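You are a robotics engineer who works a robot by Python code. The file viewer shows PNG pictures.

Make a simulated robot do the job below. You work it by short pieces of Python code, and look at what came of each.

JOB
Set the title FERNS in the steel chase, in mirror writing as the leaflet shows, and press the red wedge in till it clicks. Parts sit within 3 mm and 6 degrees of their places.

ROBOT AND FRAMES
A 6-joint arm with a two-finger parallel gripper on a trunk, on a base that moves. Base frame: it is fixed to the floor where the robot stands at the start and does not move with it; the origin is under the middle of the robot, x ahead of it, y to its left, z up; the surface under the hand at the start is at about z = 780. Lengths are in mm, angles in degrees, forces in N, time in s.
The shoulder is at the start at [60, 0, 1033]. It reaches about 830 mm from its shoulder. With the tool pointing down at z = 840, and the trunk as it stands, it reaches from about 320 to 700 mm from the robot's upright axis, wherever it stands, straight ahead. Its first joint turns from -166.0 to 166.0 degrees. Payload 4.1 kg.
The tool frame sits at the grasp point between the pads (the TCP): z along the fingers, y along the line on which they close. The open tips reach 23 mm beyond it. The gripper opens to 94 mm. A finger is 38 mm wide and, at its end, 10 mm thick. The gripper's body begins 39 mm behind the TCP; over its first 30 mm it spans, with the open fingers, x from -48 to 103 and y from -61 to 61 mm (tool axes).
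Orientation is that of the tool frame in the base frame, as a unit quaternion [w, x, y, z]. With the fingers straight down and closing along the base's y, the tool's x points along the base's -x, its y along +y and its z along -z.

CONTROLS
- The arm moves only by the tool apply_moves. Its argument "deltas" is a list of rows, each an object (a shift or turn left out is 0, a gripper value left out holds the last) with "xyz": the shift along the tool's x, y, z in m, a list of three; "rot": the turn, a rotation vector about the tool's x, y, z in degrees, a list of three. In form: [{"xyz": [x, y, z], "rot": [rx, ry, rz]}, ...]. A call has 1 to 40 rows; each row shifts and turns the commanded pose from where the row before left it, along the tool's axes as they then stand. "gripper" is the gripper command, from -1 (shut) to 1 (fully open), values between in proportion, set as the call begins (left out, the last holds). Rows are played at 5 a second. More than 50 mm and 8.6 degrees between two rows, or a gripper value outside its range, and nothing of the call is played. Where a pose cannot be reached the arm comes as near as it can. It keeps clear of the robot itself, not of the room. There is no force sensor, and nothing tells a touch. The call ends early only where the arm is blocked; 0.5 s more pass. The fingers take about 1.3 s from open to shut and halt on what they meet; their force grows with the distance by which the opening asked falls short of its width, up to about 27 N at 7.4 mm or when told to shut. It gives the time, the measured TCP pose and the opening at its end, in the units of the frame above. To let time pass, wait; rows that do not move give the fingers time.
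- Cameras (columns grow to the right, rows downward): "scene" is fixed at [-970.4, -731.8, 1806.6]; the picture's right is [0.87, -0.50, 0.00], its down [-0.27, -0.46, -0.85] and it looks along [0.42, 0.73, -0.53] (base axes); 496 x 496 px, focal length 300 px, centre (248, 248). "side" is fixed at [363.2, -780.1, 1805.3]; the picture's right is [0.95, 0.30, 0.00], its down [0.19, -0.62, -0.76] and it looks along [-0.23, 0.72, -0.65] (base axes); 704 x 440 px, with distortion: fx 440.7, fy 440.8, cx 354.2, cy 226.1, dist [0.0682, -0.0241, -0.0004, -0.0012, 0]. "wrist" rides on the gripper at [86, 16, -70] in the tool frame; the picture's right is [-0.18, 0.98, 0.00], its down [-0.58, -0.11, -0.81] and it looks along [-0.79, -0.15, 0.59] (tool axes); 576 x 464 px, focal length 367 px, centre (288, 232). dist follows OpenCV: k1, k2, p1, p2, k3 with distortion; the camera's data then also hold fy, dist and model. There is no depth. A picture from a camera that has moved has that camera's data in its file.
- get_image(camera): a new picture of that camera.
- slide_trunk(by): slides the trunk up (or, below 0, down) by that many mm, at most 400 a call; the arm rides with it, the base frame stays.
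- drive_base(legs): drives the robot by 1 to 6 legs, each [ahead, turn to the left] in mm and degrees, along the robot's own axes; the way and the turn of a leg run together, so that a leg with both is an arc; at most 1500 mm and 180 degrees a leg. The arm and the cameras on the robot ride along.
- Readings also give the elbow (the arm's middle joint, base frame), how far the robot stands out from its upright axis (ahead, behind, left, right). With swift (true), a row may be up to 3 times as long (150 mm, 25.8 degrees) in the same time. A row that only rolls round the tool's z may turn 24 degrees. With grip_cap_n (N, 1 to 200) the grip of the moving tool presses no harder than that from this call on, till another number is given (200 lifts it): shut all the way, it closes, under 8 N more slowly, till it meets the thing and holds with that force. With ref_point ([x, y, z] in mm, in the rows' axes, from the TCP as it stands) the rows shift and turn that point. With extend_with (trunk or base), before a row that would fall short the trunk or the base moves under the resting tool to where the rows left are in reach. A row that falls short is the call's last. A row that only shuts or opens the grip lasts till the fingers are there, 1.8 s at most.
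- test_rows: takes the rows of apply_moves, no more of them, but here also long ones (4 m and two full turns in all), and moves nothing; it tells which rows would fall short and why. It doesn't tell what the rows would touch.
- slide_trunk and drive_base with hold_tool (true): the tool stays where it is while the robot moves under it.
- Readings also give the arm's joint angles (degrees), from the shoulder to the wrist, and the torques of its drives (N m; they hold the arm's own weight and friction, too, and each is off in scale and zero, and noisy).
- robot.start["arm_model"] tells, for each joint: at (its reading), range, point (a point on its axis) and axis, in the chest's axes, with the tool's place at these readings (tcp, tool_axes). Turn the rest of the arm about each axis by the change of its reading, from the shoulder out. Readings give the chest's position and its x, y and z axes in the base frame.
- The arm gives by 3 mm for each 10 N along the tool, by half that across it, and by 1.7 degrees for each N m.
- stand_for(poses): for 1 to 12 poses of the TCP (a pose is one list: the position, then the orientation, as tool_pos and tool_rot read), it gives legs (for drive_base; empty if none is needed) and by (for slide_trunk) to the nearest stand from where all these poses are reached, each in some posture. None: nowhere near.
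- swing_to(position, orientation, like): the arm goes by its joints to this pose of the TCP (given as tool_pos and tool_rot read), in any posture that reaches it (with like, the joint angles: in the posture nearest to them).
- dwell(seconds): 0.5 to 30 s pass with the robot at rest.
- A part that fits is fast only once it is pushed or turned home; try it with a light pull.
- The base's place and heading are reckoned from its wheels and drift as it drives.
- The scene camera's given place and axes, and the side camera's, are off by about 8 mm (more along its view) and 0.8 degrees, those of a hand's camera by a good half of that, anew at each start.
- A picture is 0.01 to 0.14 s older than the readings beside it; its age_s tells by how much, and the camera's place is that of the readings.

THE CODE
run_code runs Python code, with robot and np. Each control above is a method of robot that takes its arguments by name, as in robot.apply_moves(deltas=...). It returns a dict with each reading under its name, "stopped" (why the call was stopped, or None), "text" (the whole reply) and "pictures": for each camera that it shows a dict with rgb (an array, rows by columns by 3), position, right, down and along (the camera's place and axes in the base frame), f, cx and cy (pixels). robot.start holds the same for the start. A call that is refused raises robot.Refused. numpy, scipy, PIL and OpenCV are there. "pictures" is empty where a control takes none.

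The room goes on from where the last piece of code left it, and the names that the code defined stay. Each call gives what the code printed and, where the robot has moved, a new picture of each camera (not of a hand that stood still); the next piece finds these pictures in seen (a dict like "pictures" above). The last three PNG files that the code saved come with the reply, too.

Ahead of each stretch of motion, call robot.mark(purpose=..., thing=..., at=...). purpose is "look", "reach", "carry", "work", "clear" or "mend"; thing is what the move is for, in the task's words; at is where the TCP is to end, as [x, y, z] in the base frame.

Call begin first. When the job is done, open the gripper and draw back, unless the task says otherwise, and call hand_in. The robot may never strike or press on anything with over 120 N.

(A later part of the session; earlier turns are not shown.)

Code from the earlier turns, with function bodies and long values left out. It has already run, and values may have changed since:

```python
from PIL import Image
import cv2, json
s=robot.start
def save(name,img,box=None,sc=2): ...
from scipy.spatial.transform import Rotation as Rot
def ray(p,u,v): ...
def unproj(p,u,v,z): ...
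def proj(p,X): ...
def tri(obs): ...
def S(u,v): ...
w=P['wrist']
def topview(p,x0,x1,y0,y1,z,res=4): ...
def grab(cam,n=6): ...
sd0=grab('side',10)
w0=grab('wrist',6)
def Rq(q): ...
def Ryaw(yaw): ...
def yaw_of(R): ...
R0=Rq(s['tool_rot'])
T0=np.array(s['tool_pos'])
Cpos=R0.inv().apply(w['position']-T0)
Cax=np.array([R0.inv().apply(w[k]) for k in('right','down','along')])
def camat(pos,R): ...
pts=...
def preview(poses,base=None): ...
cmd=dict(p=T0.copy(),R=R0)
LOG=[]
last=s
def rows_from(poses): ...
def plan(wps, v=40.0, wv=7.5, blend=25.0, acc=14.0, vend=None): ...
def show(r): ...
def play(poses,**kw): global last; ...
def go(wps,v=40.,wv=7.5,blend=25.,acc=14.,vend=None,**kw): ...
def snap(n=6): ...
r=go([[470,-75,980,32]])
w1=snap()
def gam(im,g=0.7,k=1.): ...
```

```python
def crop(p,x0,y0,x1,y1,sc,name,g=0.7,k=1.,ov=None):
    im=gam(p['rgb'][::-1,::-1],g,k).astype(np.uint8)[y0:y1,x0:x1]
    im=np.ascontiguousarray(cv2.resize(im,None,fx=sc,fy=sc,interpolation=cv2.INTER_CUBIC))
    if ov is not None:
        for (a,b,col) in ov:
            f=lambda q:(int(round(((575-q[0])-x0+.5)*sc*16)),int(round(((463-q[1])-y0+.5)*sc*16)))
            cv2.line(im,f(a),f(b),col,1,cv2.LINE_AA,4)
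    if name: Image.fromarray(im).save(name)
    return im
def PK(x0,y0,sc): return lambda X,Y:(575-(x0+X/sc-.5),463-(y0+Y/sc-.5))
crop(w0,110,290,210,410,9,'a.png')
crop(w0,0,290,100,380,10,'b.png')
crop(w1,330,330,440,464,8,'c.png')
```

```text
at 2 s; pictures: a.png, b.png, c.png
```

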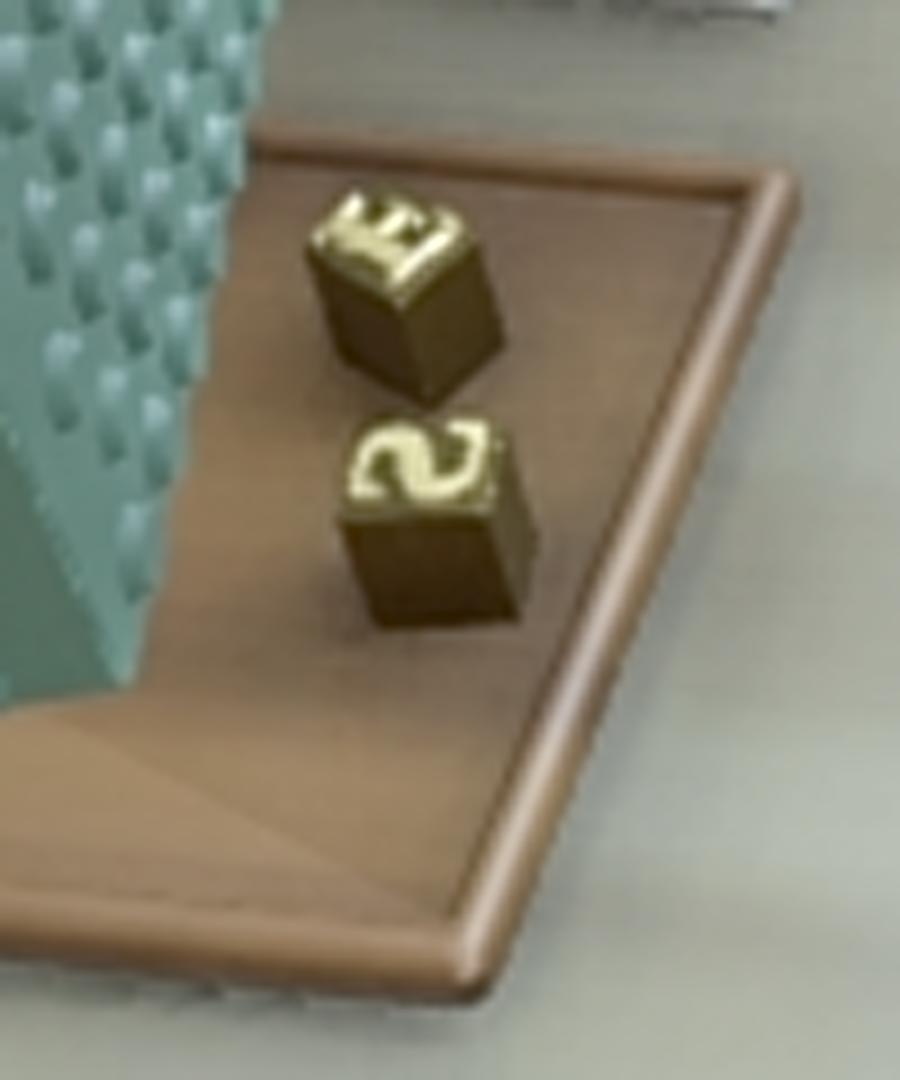

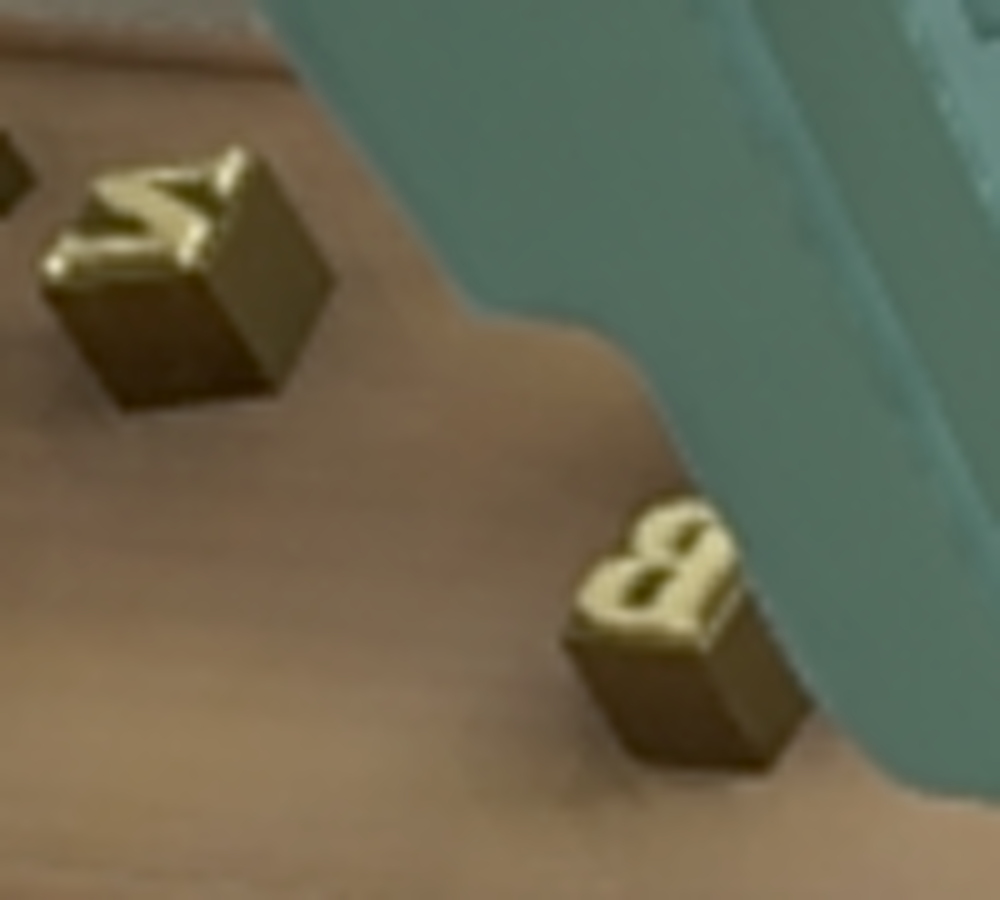

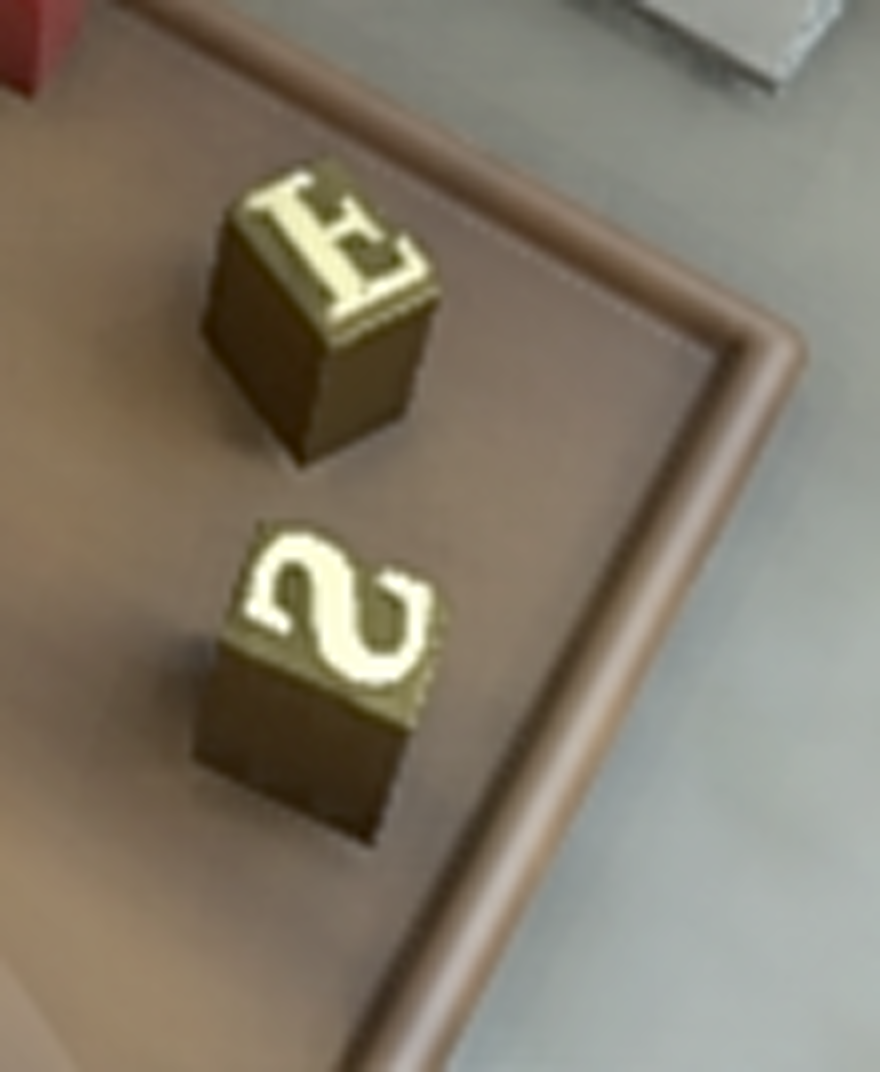

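```python
np.set_printoptions(precision=2,suppress=True)
c1=PK(235,295,7); b1=PK(135,225,10); a0=PK(110,290,9); b0=PK(0,290,10)
pk1=dict(
 F=dict(t=[c1(865,428),c1(950,543),c1(1050,497)],b=[c1(842,535),c1(930,655),c1(1022,607)]),
 S=dict(t=[c1(855,803),c1(1028,882),c1(1055,780)],b=[c1(833,905),c1(992,985),None]),
 R=dict(t=[c1(205,185),c1(308,255),c1(398,175)],b=[c1(210,292),c1(306,362),c1(393,282)]),
 B=dict(t=[c1(72,432),c1(178,508),c1(273,412)],b=[c1(83,535),c1(182,615),c1(275,515)]),
 E=dict(t=[b1(163,255),b1(315,258),b1(340,165)],b=[b1(195,405),b1(350,398),None]),
 H=dict(t=[b1(480,285),b1(597,358),b1(717,270)],b=[b1(508,432),b1(620,503),b1(740,420)]),
 N=dict(t=[b1(718,585),b1(865,625),b1(957,503)],b=[b1(742,738),b1(885,785),b1(972,660)]),
 P=dict(t=[b1(270,712),b1(360,772),b1(508,675)],b=[b1(312,865),b1(400,925),b1(540,825)]))
pk0=dict(
 F=dict(t=[a0(303,252),a0(398,307),a0(478,243)],b=[a0(338,355),a0(428,408),a0(507,343)]),
 S=dict(t=[a0(337,518),a0(495,515),a0(508,430)],b=[a0(375,630),a0(522,625),a0(540,540)]),
 N=dict(t=[b0(40,290),b0(200,275),b0(252,150)],b=[b0(120,413),b0(280,395),b0(338,280)]),
 B=dict(t=[b0(560,640),b0(703,652),None],b=[b0(630,762),b0(770,773),b0(815,705)]))
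for n in pk0:
    for l in 'tb':
        for i in range(3):
            if pk0[n][l][i] and pk1[n][l][i]: print(n,l,i,*tri([(w0,*pk0[n][l][i]),(w1,*pk1[n][l][i])]))
```

```text
F t 0 [564.46 -97.86 810.08] [array([ 0.7, -1.2]), array([-1.3,  1.3])]
F t 1 [ 556.21 -109.05  807.2 ] [array([ 0.7, -1.3]), array([-1.4,  1.4])]
F t 2 [ 565.51 -117.65  806.62] [array([ 0.4, -1. ]), array([-1. ,  1.1])]
F b 0 [563.47 -97.87 791.91] [array([ 0.8, -1.4]), array([-1.6,  1.4])]
F b 1 [ 552.23 -109.83  792.96] [array([ 0.8, -1.5]), array([-1.6,  1.5])]
F b 2 [ 562.98 -117.94  790.34] [array([ 0.7, -1.3]), array([-1.4,  1.4])]
S t 0 [ 523.59 -106.22  810.75] [array([ 1.1, -1.6]), array([-2. ,  1.7])]
S t 1 [ 523.89 -122.66  807.1 ] [array([ 0.8, -1.4]), array([-1.6,  1.5])]
S t 2 [ 534.16 -123.46  808.4 ] [array([ 0.9, -1.6]), array([-1.9,  1.8])]
S b 0 [ 523.72 -106.11  790.46] [array([ 0.9, -1.3]), array([-1.6,  1.3])]
S b 1 [ 522.84 -122.18  788.41] [array([ 0.8, -1.2]), array([-1.5,  1.3])]
N t 0 [574.17  36.66 827.63] [array([ 1.2, -0.7]), array([-1.3,  0.3])]
N t 1 [582.24  28.11 818.65] [array([ 1.1, -0.8]), array([-1.2,  0.5])]
N t 2 [592.8   24.07 825.49] [array([ 1. , -0.9]), array([-1.2,  0.6])]
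N b 0 [576.1   38.55 806.32] [array([ 1.1, -0.7]), array([-1.2,  0.3])]
N b 1 [580.39  26.83 800.84] [array([ 1.3, -0.9]), array([-1.5,  0.5])]
N b 2 [600.7   29.39 796.56] [array([ 1.2, -1. ]), array([-1.4,  0.6])]
B t 0 [529.44 -21.37 815.35] [array([ 1.3, -1.1]), array([-1.7,  0.7])]
B t 1 [525.62 -35.25 815.02] [array([ 1.2, -1.1]), array([-1.7,  0.8])]
B b 0 [530.89 -20.2  793.85] [array([ 1.1, -0.9]), array([-1.4,  0.6])]
B b 1 [525.89 -34.75 794.86] [array([ 1.3, -1.1]), array([-1.7,  0.8])]
B b 2 [541.94 -35.38 787.74] [array([-1.4,  1.6]), array([ 2.1, -1.4])]
at 2 s; pictures: none, as the robot has not moved
```

```python
crop(w1,0,250,100,410,7,'a.png',g=0.6)
crop(w1,200,155,420,325,6,'b.png',g=0.6)
save('c.png',gam(sd0['rgb'],0.6),(468,265,520,320),18)
```

```text
at 2 s; pictures: a.png, b.png, c.png
```

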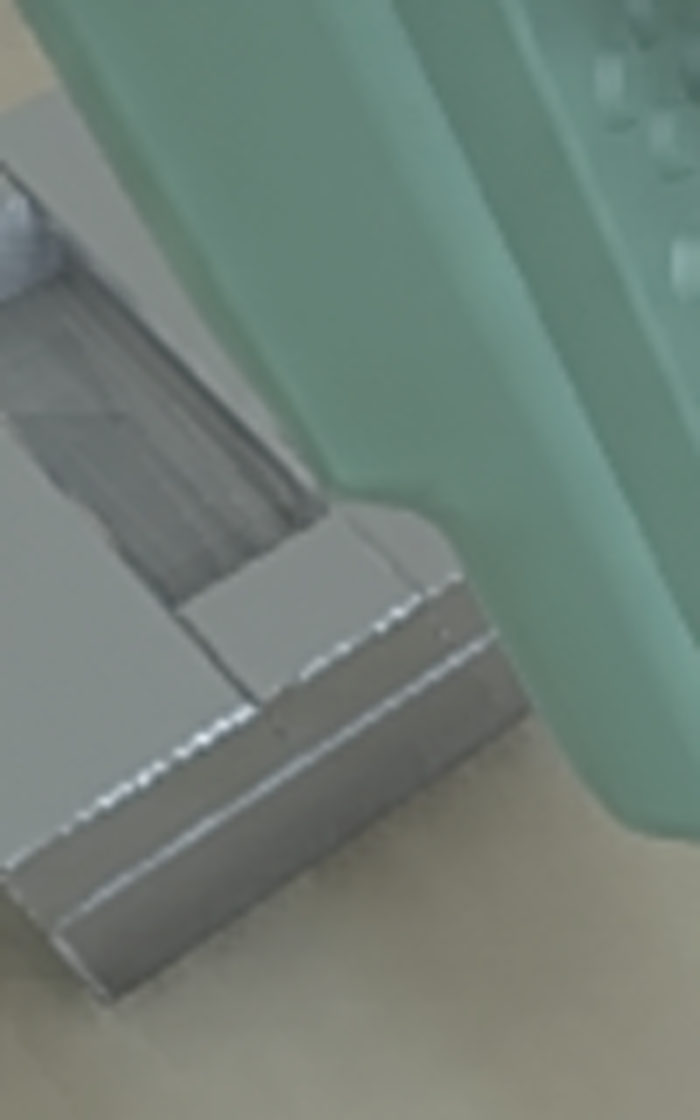

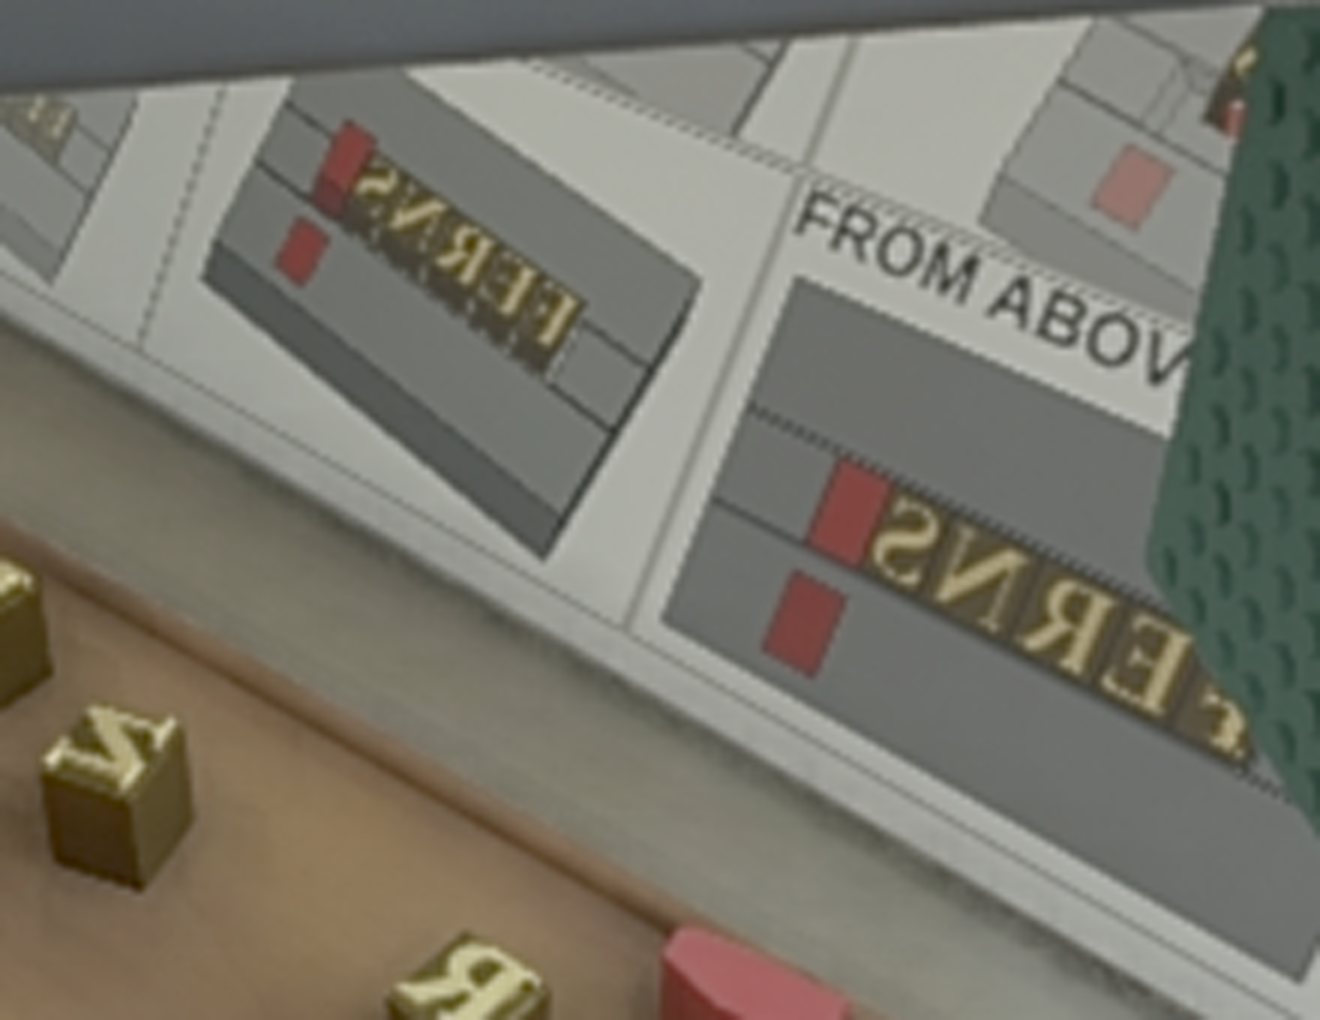

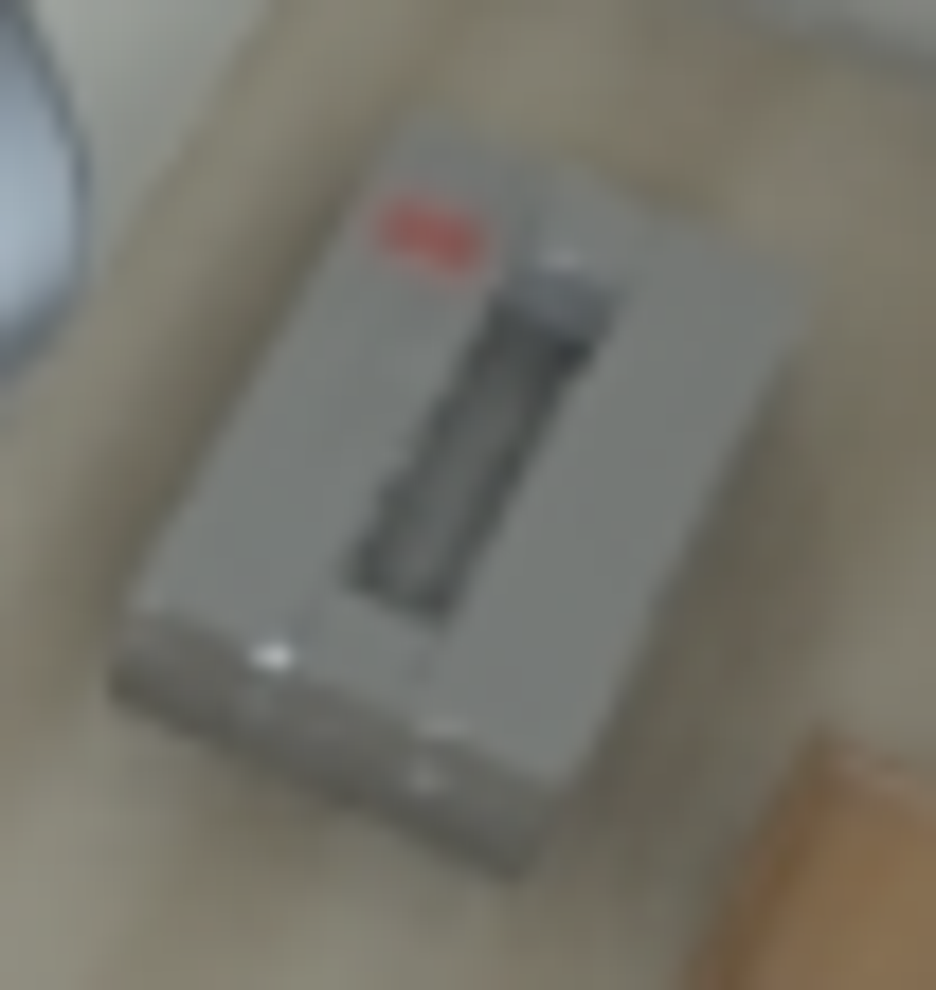

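```python
from scipy.optimize import least_squares
k=PK(0,250,7)
def height_on_vertical(p,uv,xy):
    d=ray(p,*uv); o=p['position']; t=(np.array(xy[:2])-o[:2])@d[:2]/(d[:2]@d[:2]); return (o+t*d)
Bc=unproj(w1,*k(108,1000),780); print(Bc,height_on_vertical(w1,k(55,932),Bc),height_on_vertical(w1,k(0,872),Bc))
print('bottom edge',unproj(w1,*k(528,712),780))
for n,q in dict(slotNear=(175,610),slotFar=(332,508),seam1=(258,705),seam2=(425,592),notch1=(55,482),notch2=(90,510),far=(0,165),near=(0,410)).items(): print(n,unproj(w1,*k(*q),802))
zf=787
for n,d in pk1.items():
    b=[unproj(w1,*q,zf) for q in d['b'] if q]
    hs=[height_on_vertical(w1,d['t'][i],b[i])[2]-zf for i in range(len(b))]
    t=[unproj(w1,*q,zf+20) for q in d['t']]
    e1=t[1]-t[0]; e2=t[2]-t[1]
    print(n,'h',np.round(hs,1),'c',(t[0]+t[2])/2,'e1 %.1f az %.1f e2 %.1f az %.1f'%(np.linalg.norm(e1),np.degrees(np.arctan2(e1[1],e1[0])),np.linalg.norm(e2),np.degrees(np.arctan2(e2[1],e2[0]))),'cb',(b[0]+b[-1])/2)
wb=[unproj(w1,*c1(*q),zf) for q in [(526,218),(582,275),(696,330),(738,270)]]
print(wb); print([height_on_vertical(w1,c1(*q),b)[2]-zf for q,b in zip([(530,128),(592,188),(703,246),(745,190)],wb)])
print([unproj(w1,*c1(*q),zf+16) for q in [(530,128),(592,188),(703,246),(745,190),(553,100)]])
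import glob; print(glob.glob('/usr/share/fonts/**/*.ttf',recursive=True)[:30])
```

```text
[456.36 142.94 780.  ] [456.47 142.91 793.21] [456.06 143.02 804.93]
bottom edge [501.35 129.4  780.  ]
slotNear [487.75 158.94 802.  ]
slotFar [505.39 154.73 802.  ]
seam1 [481.83 138.76 802.  ]
seam2 [500.2  134.13 802.  ]
notch1 [496.06 189.45 802.  ]
notch2 [494.56 181.54 802.  ]
far [533.12 248.99 802.  ]
near [501.7  206.56 802.  ]
F h [20.1 20.7 20.5] c [ 564.62 -107.09  807.  ] e1 15.3 az -132.8 e2 12.8 az -43.6 cb [ 564.38 -107.06  787.  ]
S h [19.7 20.5] c [ 528.69 -113.89  807.  ] e1 16.7 az -95.2 e2 10.8 az -4.0 cb [ 523.29 -113.35  787.  ]
R h [20.  19.9 20. ] c [574.4  -27.27 807.  ] e1 16.1 az -108.1 e2 15.8 az -20.5 cb [574.31 -27.03 787.  ]
B h [19.3 20.  19.3] c [538.57 -26.98 807.  ] e1 15.1 az -106.2 e2 15.2 az -18.1 cb [538.98 -26.66 787.  ]
E h [20.3 19.3] c [621.17 125.77 807.  ] e1 15.8 az -70.3 e2 15.6 az 26.7 cb [614.04 122.79 787.  ]
H h [20.  19.6 20.5] c [624.85  85.87 807.  ] e1 18.2 az -107.1 e2 16.7 az -13.4 cb [624.38  85.88 787.  ]
N h [20.3 21.1 20.9] c [599.62  43.34 807.  ] e1 15.3 az -88.4 e2 17.4 az -0.2 cb [598.89  43.26 787.  ]
P h [20.1 20.1 19.8] c [568.01  71.15 807.  ] e1 12.2 az -104.6 e2 15.6 az -20.2 cb [567.93  71.31 787.  ]
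[array([594.52, -49.44, 787.  ]), array([588.67, -58.72, 787.  ]), array([585.92, -74.07, 787.  ]), array([596.48, -76.55, 787.  ])]
[np.float64(16.952560718781115), np.float64(16.44392189519317), np.float64(15.716837529090299), np.float64(14.984800305185445)]
[array([595.28, -49.06, 803.  ]), array([589.12, -58.97, 803.  ]), array([585.63, -73.72, 803.  ]), array([595.55, -76.21, 803.  ]), array([600.63, -50.3 , 803.  ])]
[]
at 2 s; pictures: none, as the robot has not moved
```

```python
tc=dict(position=Cpos,right=Cax[0],down=Cax[1],along=Cax[2],f=w['f'],cx=288.,cy=232.)
def padview(p,y,cam=None,res=9):
    cam=cam or tc
    xs=np.arange(-35,35,1/res); zs=np.arange(-35,35,1/res)
    XX,ZZ=np.meshgrid(xs,zs)
    uv=proj(cam,np.stack([XX.ravel(),np.full(XX.size,y),ZZ.ravel()],-1)).reshape(*XX.shape,2).astype(np.float32)
    im=gam(cv2.remap(p['rgb'],uv[...,0],uv[...,1],cv2.INTER_CUBIC),0.6).astype(np.uint8).copy()
    for t in range(-30,31,10):
        i=int((t+35)*res); im[i,::4]=(255,255,0) if t else (255,0,0); im[::4,i]=(255,255,0) if t else (255,0,0)
    return im
save('a.png',np.hstack([padview(w1,46.9),padview(w1,-46.9)]),None,1)
crop(w1,0,170,160,390,5,'b.png',g=0.6)
crop(w1,380,150,560,340,5,'c.png',g=0.6)
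```

```text
at 2 s; pictures: a.png, b.png, c.png
```

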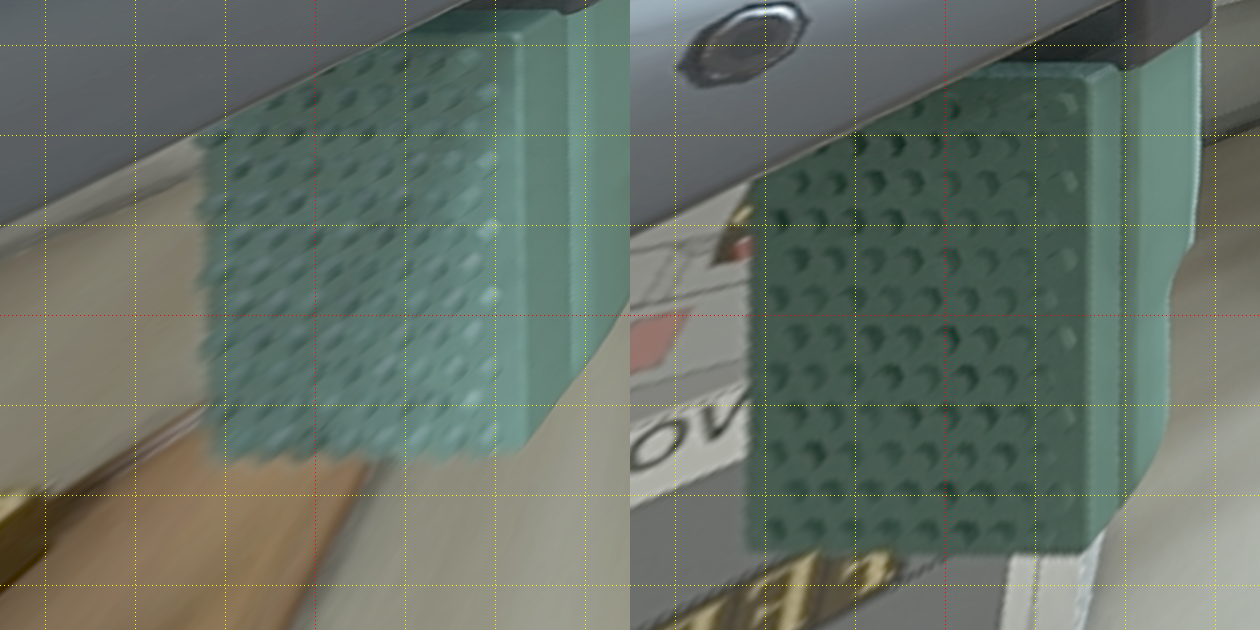

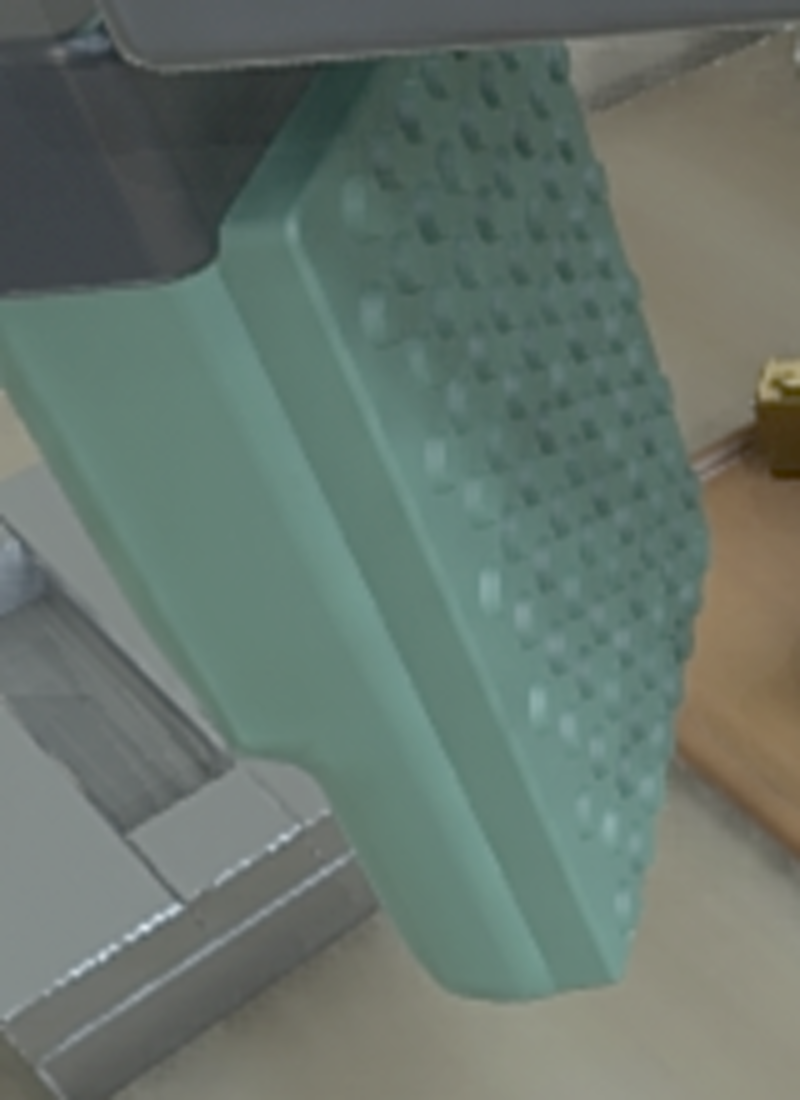

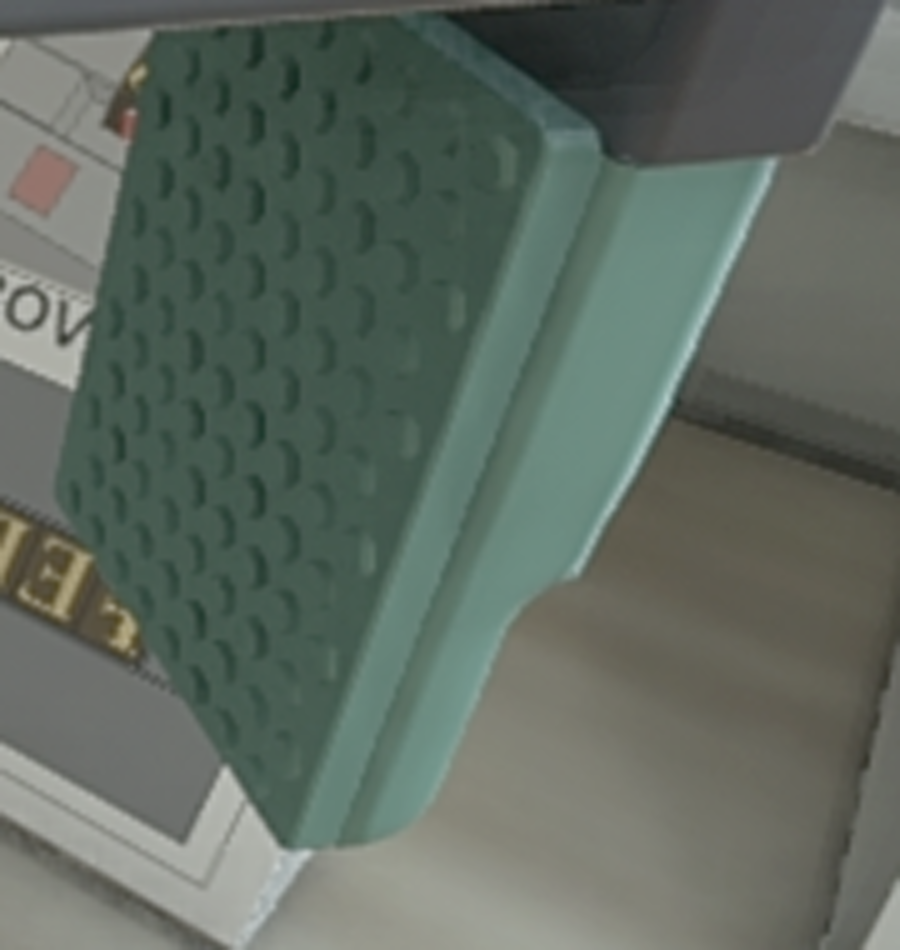

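```python
PAR={}; PRI={}
def par(n,v,sig=None):
    PAR[n]=np.atleast_1d(np.array(v,float))
    if sig is not None: PRI[n]=(PAR[n].copy(),np.atleast_1d(np.array(sig,float)))
par('he',np.zeros(6),[3,3,3,.4,.4,.4]); par('pad',[18.8,23,-28,0.],[.3,.3,5,.4])
par('ty',[16,20,787],[2,2,10])
ups=dict(F=-133,S=-95,R=-20,B=-17,E=113,H=-15,N=-89,P=-17)
cs=dict(F=(564.5,-107,12.8),S=(528.7,-113.9,11),R=(574.4,-27.2,15.8),B=(538.7,-27,15),E=(621,125.8,14),H=(624.7,85.9,18),N=(599.4,43.3,17.4),P=(568,71.2,12.2))
for n in cs: par('T'+n,[cs[n][0],cs[n][1],ups[n],cs[n][2]],[20,20,20,5])
CaxR=Rot.from_matrix(Cax.T)   # camera axes in the tool frame
def toolpose0(p):
    # tool pose implied by the camera data, averaged with the reading
    Rc=Rot.from_matrix(np.array([p['right'],p['down'],p['along']]).T)
    return np.array(p['tp'],float),Rq(p['tq'])
def addview(i): par('v%d'%i,np.zeros(6),[.3,.3,.3,.08,.08,.08])
def toolcam(Q=None):
    Q=Q or PAR; he=Q['he']; M=(Rot.from_rotvec(np.radians(he[3:]))*CaxR).as_matrix()
    return dict(position=Cpos+he[:3],right=M[:,0],down=M[:,1],along=M[:,2],f=w['f'],cx=288.,cy=232.)
def toolpose(i,Q=None):
    Q=Q or PAR; t,R=toolpose0(LOG[i]); d=Q.get('v%d'%i,np.zeros(6))
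    return t+d[:3],Rot.from_rotvec(np.radians(d[3:]))*R
def cam(i,Q=None):
    Q=Q or PAR; c=toolcam(Q); t,R=toolpose(i,Q); M=R.as_matrix()
    return dict(position=t+M@c['position'],right=M@c['right'],down=M@c['down'],along=M@c['along'],f=w['f'],cx=288.,cy=232.,rgb=LOG[i]['rgb'])
def boxpts(x,y,az,wd,d,z0,z1):
    u=np.array([np.cos(np.radians(az)),np.sin(np.radians(az))]); r=np.array([u[1],-u[0]])
    c=[np.array([x,y])+a*u*d/2+b*r*wd/2 for a,b in((1,1),(1,-1),(-1,-1),(-1,1))]
    return np.array([[*q,z0] for q in c]+[[*q,z1] for q in c])
def G_type(n): return lambda Q: boxpts(*Q['T'+n],Q['ty'][0],Q['ty'][2],Q['ty'][2]+Q['ty'][1])
GEO={'T'+n:G_type(n) for n in cs}
def G_pad(o): return lambda Q: np.array([[sx*Q['pad'][0],sy*(o/2+Q['pad'][3]),z] for sy in(1,-1) for sx,z in((1,Q['pad'][1]),(-1,Q['pad'][1]),(1,Q['pad'][2]))])
GEO['pad0']=G_pad(93.8)
PO=[]  # (view or 'tool', geo, index, uv, sigma)
EO=[]  # (view or 'tool', geo, i, j, uv points, sigma)
for vi,pk in((0,pk0),(1,pk1)):
    addview(vi); c=cam(vi)
    for n,d in pk.items():
        uv=proj(c,GEO['T'+n](PAR))
        # match by shift of the mean
        for l,off in(('t',4),('b',0)):
            for q in d[l]:
                if q is None: continue
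                sh=np.array([0,0]) if vi==1 else np.array([-3.,2.5])*0
                j=np.argmin(np.linalg.norm(uv[off:off+4]+sh-q,axis=1)); PO.append((vi,'T'+n,off+j,np.array(q),.5))
kL=PK(0,170,5); kR=PK(380,150,5)
for j,q in enumerate([kL(622,978),kL(708,545),kL(293,228),kR(288,848),kR(55,497),kR(546,130)]): PO.append(('tool','pad0',j,np.array(q),.8))
def resid(Q,detail=False):
    cams={};geo={};out=[]
    def C(v):
        if v not in cams: cams[v]=toolcam(Q) if isinstance(v,str) else cam(v,Q)
        return cams[v]
    def U(v,g):
        if (v,g) not in geo: geo[v,g]=proj(C(v),GEO[g](Q))
        return geo[v,g]
    for v,g,j,q,sg in PO: out.append((U(v,g)[j]-q)/sg)
    for v,g,i,j,q,sg in EO:
        a,b=U(v,g)[[i,j]]; t=(b-a)/np.linalg.norm(b-a); out.append(((q-a)@np.array([-t[1],t[0]]))/sg)
    if detail: return out
    for n,(m,sg) in PRI.items(): out.append((Q[n]-m)/sg)
    return np.concatenate(out)
def solve(free=None,verbose=True):
    names=[n for n in PAR if free is None or n in free]; sz=[len(PAR[n]) for n in names]; ix=np.r_[0,np.cumsum(sz)]
    def un(x):
        Q=dict(PAR)
        for n,a,b in zip(names,ix[:-1],ix[1:]): Q[n]=x[a:b]
        return Q
    x0=np.concatenate([PAR[n] for n in names])
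    r=least_squares(lambda d:resid(un(x0+d)),x0*0,loss='soft_l1',f_scale=1.5,max_nfev=25)
    PAR.update(un(x0+r.x)); sdv=np.sqrt(np.diag(np.linalg.pinv(r.jac.T@r.jac)))
    if verbose:
        print('rms',np.sqrt(np.mean(r.fun**2)),len(r.fun))
        for n,a,b in zip(names,ix[:-1],ix[1:]):
            if verbose is True or n in verbose: print(n,PAR[n],'+-',sdv[a:b])
solve()
for o,r_ in zip(PO,resid(PAR,True)):
    if np.abs(r_).max()>2: print(o[:3],r_)
```

```text
rms 1.17926234711026 207
he [ 1.01 -2.22 -0.11  0.3   0.02 -0.27] +- [0.92 0.42 0.95 0.11 0.18 0.16]
pad [ 18.09  23.   -27.8    0.51] +- [0.26 0.3  0.62 0.47]
ty [ 16.2   20.39 783.52] +- [0.17 0.23 2.18]
TF [ 569.16 -109.26 -132.17   12.79] +- [1.7  0.83 0.98 0.34]
TS [ 532.86 -116.71  -96.56   11.33] +- [1.51 0.74 0.96 0.37]
TR [578.8  -28.05 -19.19  16.33] +- [1.75 1.08 1.14 0.44]
TB [542.56 -27.99 -16.94  15.23] +- [1.54 1.   0.94 0.33]
TE [625.02 127.2  115.13  14.85] +- [2.13 2.1  1.96 0.96]
TH [629.04  86.84 -15.67  18.08] +- [2.1  1.83 1.45 0.61]
TN [603.58  43.6  -89.57  17.61] +- [1.88 1.46 1.05 0.46]
TP [571.8   71.78 -16.58  12.79] +- [1.73 1.62 1.43 0.54]
v0 [-0.05  0.06 -0.03  0.01  0.02  0.  ] +- [0.3  0.3  0.29 0.07 0.07 0.07]
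v1 [ 0.04 -0.06  0.03 -0.03 -0.02  0.02] +- [0.29 0.3  0.29 0.08 0.08 0.07]
(0, 'TS', np.int64(4)) [2.15 0.18]
(0, 'TB', np.int64(0)) [-8.18 12.57]
at 2 s; pictures: none, as the robot has not moved
```

```python
PO[:]=[o for o in PO if not(o[0]==0 and o[1]=='TB' and o[2]==0)]
solve(verbose=['he','pad','ty','TF','TS'])
f0=PK(0,150,4); f1=PK(200,155,6)
print(tri([(cam(0),*f0(540,187)),(cam(1),*f1(1132,186))]))
print(tri([(cam(0),*f0(738,520)),(cam(1),*f1(1305,982))]))
fl=PK(0,150,2.5)
print([unproj(cam(1),*fl(*q),780) for q in[(1066,478),(400,88)]])
zf=PAR['ty'][2]
WP=np.array([unproj(cam(1),*c1(*q),zf+16) for q in [(530,128),(592,188),(703,246),(745,190),(553,100)]]); print(WP)
def tcp_for(n,yaw,offx,z):
    c=np.r_[PAR['T'+n][:2],z]; return c-Ryaw(yaw).apply([offx,0,0])
def plot_grasp(tcp,yaw,op,skip=(),name='a.png'):
    sc=5; im=np.full((900,900,3),255,np.uint8)
    f=lambda P:np.round(np.stack([450-(P[:,1]-tcp[1])*sc,450-(P[:,0]-tcp[0])*sc],-1)).astype(np.int32)
    for n in cs:
        if n in skip: continue
        P_=GEO['T'+n](PAR)[:4]; cv2.polylines(im,[f(P_)],True,(150,120,0),2); cv2.putText(im,n,tuple(int(a) for a in f(P_.mean(0)[None])[0]),0,.8,(0,0,0),2)
    cv2.polylines(im,[f(WP)],True,(255,0,0),2)
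    R=Ryaw(yaw)
    for sy in(1,-1):
        P_=tcp+R.apply([[19,sy*op/2,0],[-19,sy*op/2,0],[-19,sy*(op/2+10),0],[19,sy*(op/2+10),0]]); cv2.polylines(im,[f(P_)],True,(0,150,80),2)
    cv2.polylines(im,[f(tcp+R.apply([[103,61,0],[103,-61,0],[-48,-61,0],[-48,61,0]]))],True,(120,120,120),1)
    if name: save(name,im,None,.7)
    return im
yF=PAR['TF'][2]+90; tF=tcp_for('F',yF,10,865); print(tF,yF); plot_grasp(tF,yF,30)
```

```text
rms 0.5492563732102611 205
he [ 1.03 -2.27 -0.13  0.28  0.02 -0.29] +- [0.92 0.42 0.95 0.11 0.18 0.16]
pad [ 18.09  23.   -27.81   0.52] +- [0.26 0.3  0.62 0.48]
ty [ 16.26  20.37 783.67] +- [0.17 0.23 2.18]
TF [ 569.03 -109.16 -132.12   12.78] +- [1.7  0.83 0.98 0.34]
TS [ 532.74 -116.6   -96.47   11.31] +- [1.52 0.74 0.96 0.37]
(array([705.7 , -87.69, 880.27]), [array([-0. , -0.1]), array([-0. ,  0.1])])
(array([ 633.6 , -138.56,  794.68]), [array([-0. ,  0.1]), array([ 0.1, -0.1])])
[array([ 624.56, -150.15,  780.  ]), array([767.84, 241.63, 780.  ])]
[[600.25 -50.1  799.67]
 [594.03 -60.21 799.67]
 [590.56 -75.22 799.67]
 [600.7  -77.72 799.67]
 [605.72 -51.33 799.67]]
[ 576.44 -115.86  865.  ] -42.12018901607169
at 2 s; pictures: a.png
```

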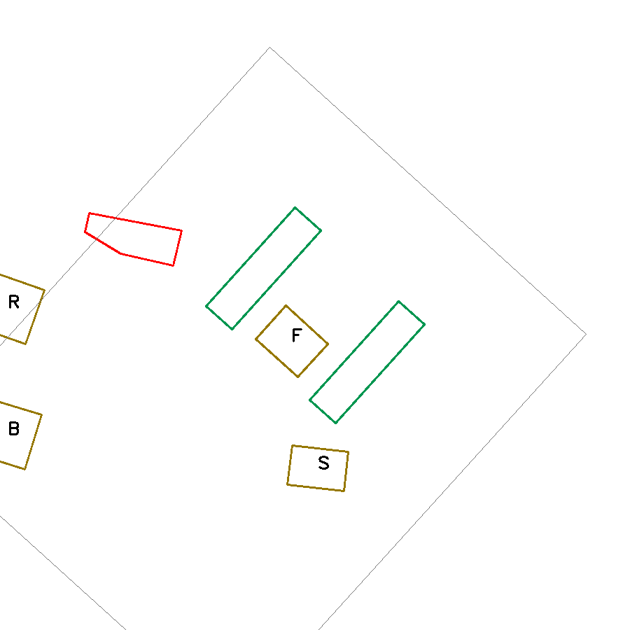

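```python
def gv(mm): return -1+2*mm/94.
robot.mark(purpose='reach',thing='type F',at=[576,-116,820])
r=go([[570,-113,900,-38],[576.4,-115.9,862,-42.1]],gripper=gv(31))
w2=snap(); addview(2)
def overlay(i,geos):
    c=cam(i); ov=[]
    for g in geos:
        X=GEO[g](PAR)
        if ((X-c['position'])@c['along']).min()<20: continue
        uv=proj(c,X)
        for a,b in EDG.get(g,BOXE): ov.append((uv[a],uv[b],(0,255,255)))
    return ov
BOXE=[(0,1),(1,2),(2,3),(3,0),(4,5),(5,6),(6,7),(7,4),(0,4),(1,5),(2,6),(3,7)]; EDG={}
crop(w2,60,250,520,464,3,'a.png',ov=overlay(2,['T'+n for n in cs]))
```

```text
t 5.2 pos [578.1, -114.1, 862.2] yaw -42.20 rot [0.002, 0.36, 0.933, 0.0] open 31.1 stop None | cmd [ 576.4 -115.9  862. ] -42.10
  q [12.5, 45.4, 0.0, 84.2, -0.1, 50.2, 29.8] tau [-0.3, -18.7, -0.49, -6.46, 0.03, -0.05, 0.01] chest [0.4, -0.4, 1032.0]
snap 2
at 5 s; pictures: scene, wrist, side, a.png
```

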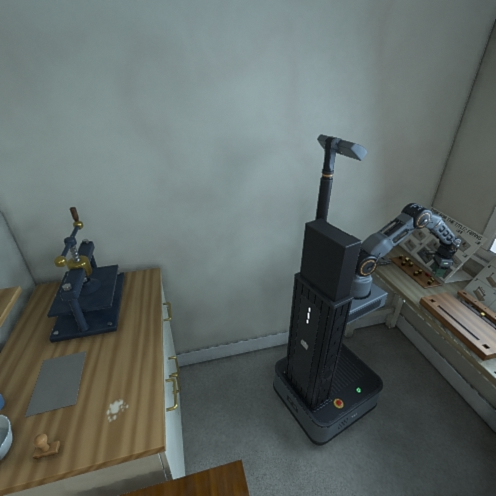

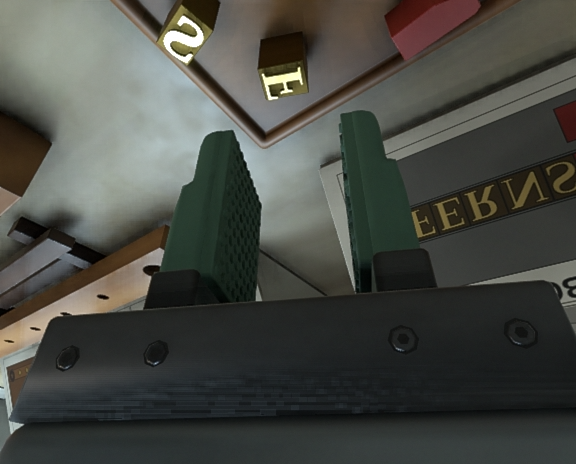

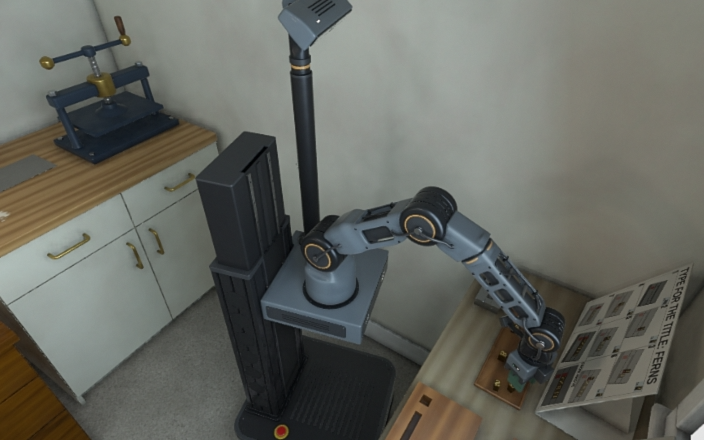

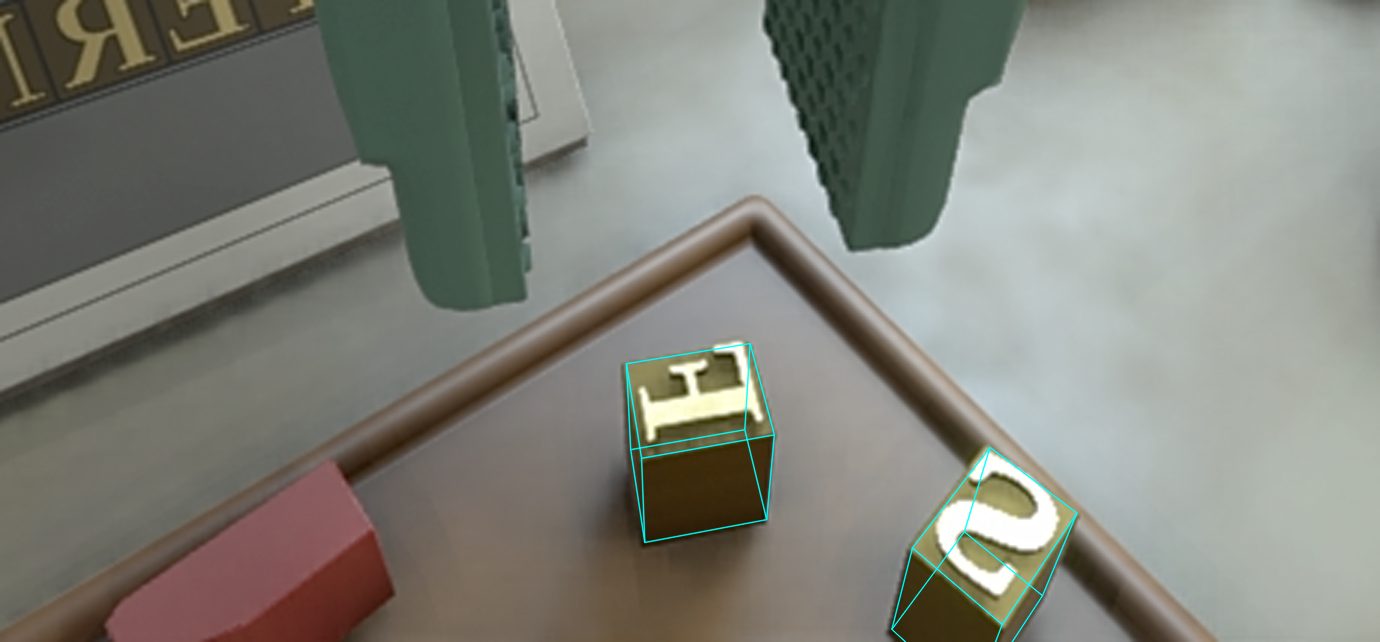

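```python
from scipy.ndimage import map_coordinates
def find_edge(img,a,b,rad=2.5,trim=.15,step=2.0,minc=4,chan=None):
    a=np.array(a,float);b=np.array(b,float);L=np.linalg.norm(b-a)
    if L<4: return np.zeros((0,2))
    t=(b-a)/L;n=np.array([-t[1],t[0]]); m=max(1.2,trim*L); 
    ss=np.linspace(m,L-m,max(2,min(8,int((L-2*m)/step)+1))); o=np.arange(-rad-1,rad+1.01,.25); out=[]
    I=img.astype(float)
    for s_ in ss:
        c=a+t*s_
        if not(4<c[0]<571 and 4<c[1]<459): continue
        prof=0
        for ds in(-.7,0,.7):
            q=c+t*ds+o[:,None]*n
            prof=prof+np.stack([map_coordinates(I[...,k],[q[:,1],q[:,0]],order=1) for k in range(3)],-1)/3
        g=np.linalg.norm(prof[8:]-prof[:-8],axis=1) if False else np.linalg.norm(prof[4:]-prof[:-4],axis=1); oo=o[2:-2]
        k=np.argmax(g)
        if g[k]<minc or k<2 or k>len(g)-3: continue
        lo=k
        while lo>0 and g[lo-1]>.5*g[k]: lo-=1
        hi=k
        while hi<len(g)-1 and g[hi+1]>.5*g[k]: hi+=1
        wt=g[lo:hi+1]-.45*g[k]; out.append(c+n*(wt@oo[lo:hi+1]/wt.sum()))
    return np.array(out).reshape(-1,2)
def box_edges_visible(X,o):
    vis=[]
    for i in range(4):
        j=(i+1)%4; mid=(X[i]+X[j])/2; nrm=mid-X[:4].mean(0); d=o-mid
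        vis.append(nrm@d/np.linalg.norm(nrm)/np.linalg.norm(d))
    E=[]
    for i in range(4):
        j=(i+1)%4
        if vis[i]>.12: E+= [(i,j,'b'),(i+4,j+4,'t')]
        a,b=vis[i-1],vis[i]
        if (a>.12 or b>.12) and not(-.02<min(a,b)<.12): E.append((i,i+4,'v'))
    return E
def add_type_edges(vi,names,rad=2.5,sg=.45,skip=()):
    c=cam(vi)
    for n in names:
        g='T'+n; EO[:]=[e for e in EO if not(e[0]==vi and e[1]==g)]
        X=GEO[g](PAR); uv=proj(c,X)
        for i,j,kind in box_edges_visible(X,c['position']):
            if (n,i,j) in skip: continue
            q=find_edge(c['rgb'],uv[i],uv[j],rad)
            if len(q): EO.append((vi,g,i,j,q,sg*(1.6 if kind=='t' else 1)))
def ov_edges(vi):
    return [(q-[.15,0],q+[.15,0],(255,0,255)) for e in EO if e[0]==vi for q in e[4]]
add_type_edges(2,'FS'); add_type_edges(1,'FSRBEHNP',rad=1.5); add_type_edges(0,'FSN',rad=1.5)
PO[:]=[(o[0],o[1],o[2],o[3],1.0 if not isinstance(o[0],str) else o[4]) for o in PO]
solve()
crop(w2,250,340,430,464,7,'a.png',ov=overlay(2,['TF','TS'])+ov_edges(2))
def glyph(vi,n,res=22,dz=1.2):
    c=cam(vi); x,y,az,wd=PAR['T'+n]; u=np.array([np.cos(np.radians(az)),np.sin(np.radians(az))]); r=np.array([u[1],-u[0]])
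    A,B=np.meshgrid(np.arange(-11,11,1/res),np.arange(11,-11,-1/res))
    X=np.stack([x+A*r[0]+B*u[0],y+A*r[1]+B*u[1],A*0+PAR['ty'][1:].sum()+dz],-1)
    uv=proj(c,X.reshape(-1,3)).reshape(*A.shape,2).astype(np.float32)
    return cv2.remap(c['rgb'],uv[...,0],uv[...,1],cv2.INTER_CUBIC)
save('b.png',np.hstack([glyph(2,'S'),glyph(1,'S'),glyph(1,'N')]),None,1)
crop(w2,0,215,170,320,8,'c.png')
```

```text
rms 0.5427521671080076 609
he [ 0.71 -2.32  0.03  0.28  0.07 -0.3 ] +- [0.61 0.27 0.62 0.09 0.13 0.13]
pad [ 18.02  23.   -27.71   0.38] +- [0.21 0.3  0.47 0.29]
ty [ 16.48  21.38 782.79] +- [0.09 0.18 0.99]
TF [ 568.98 -109.   -131.52   12.85] +- [0.46 0.47 0.5  0.19]
TS [ 532.91 -116.39  -96.18   11.81] +- [0.42 0.43 0.78 0.19]
TR [578.66 -28.04 -19.53  16.29] +- [0.59 0.49 0.79 0.26]
TB [542.31 -27.99 -17.3   15.05] +- [0.54 0.45 0.72 0.24]
TE [624.6  127.65 118.82  15.75] +- [1.06 1.07 1.55 1.4 ]
TH [628.74  86.96 -17.36  18.36] +- [0.87 0.83 1.05 0.51]
TN [603.14  43.55 -90.23  17.46] +- [0.72 0.64 0.7  0.3 ]
TP [571.73  71.98 -17.59  13.41] +- [0.76 0.72 1.08 0.48]
v0 [-0.04  0.06 -0.05  0.01  0.03  0.01] +- [0.29 0.29 0.29 0.07 0.07 0.06]
v1 [ 0.06 -0.04  0.1  -0.03 -0.    0.03] +- [0.26 0.28 0.29 0.07 0.07 0.07]
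v2 [-0.02 -0.02 -0.04 -0.02 -0.02 -0.02] +- [0.28 0.29 0.3  0.08 0.08 0.08]
at 5 s; pictures: a.png, b.png, c.png
```

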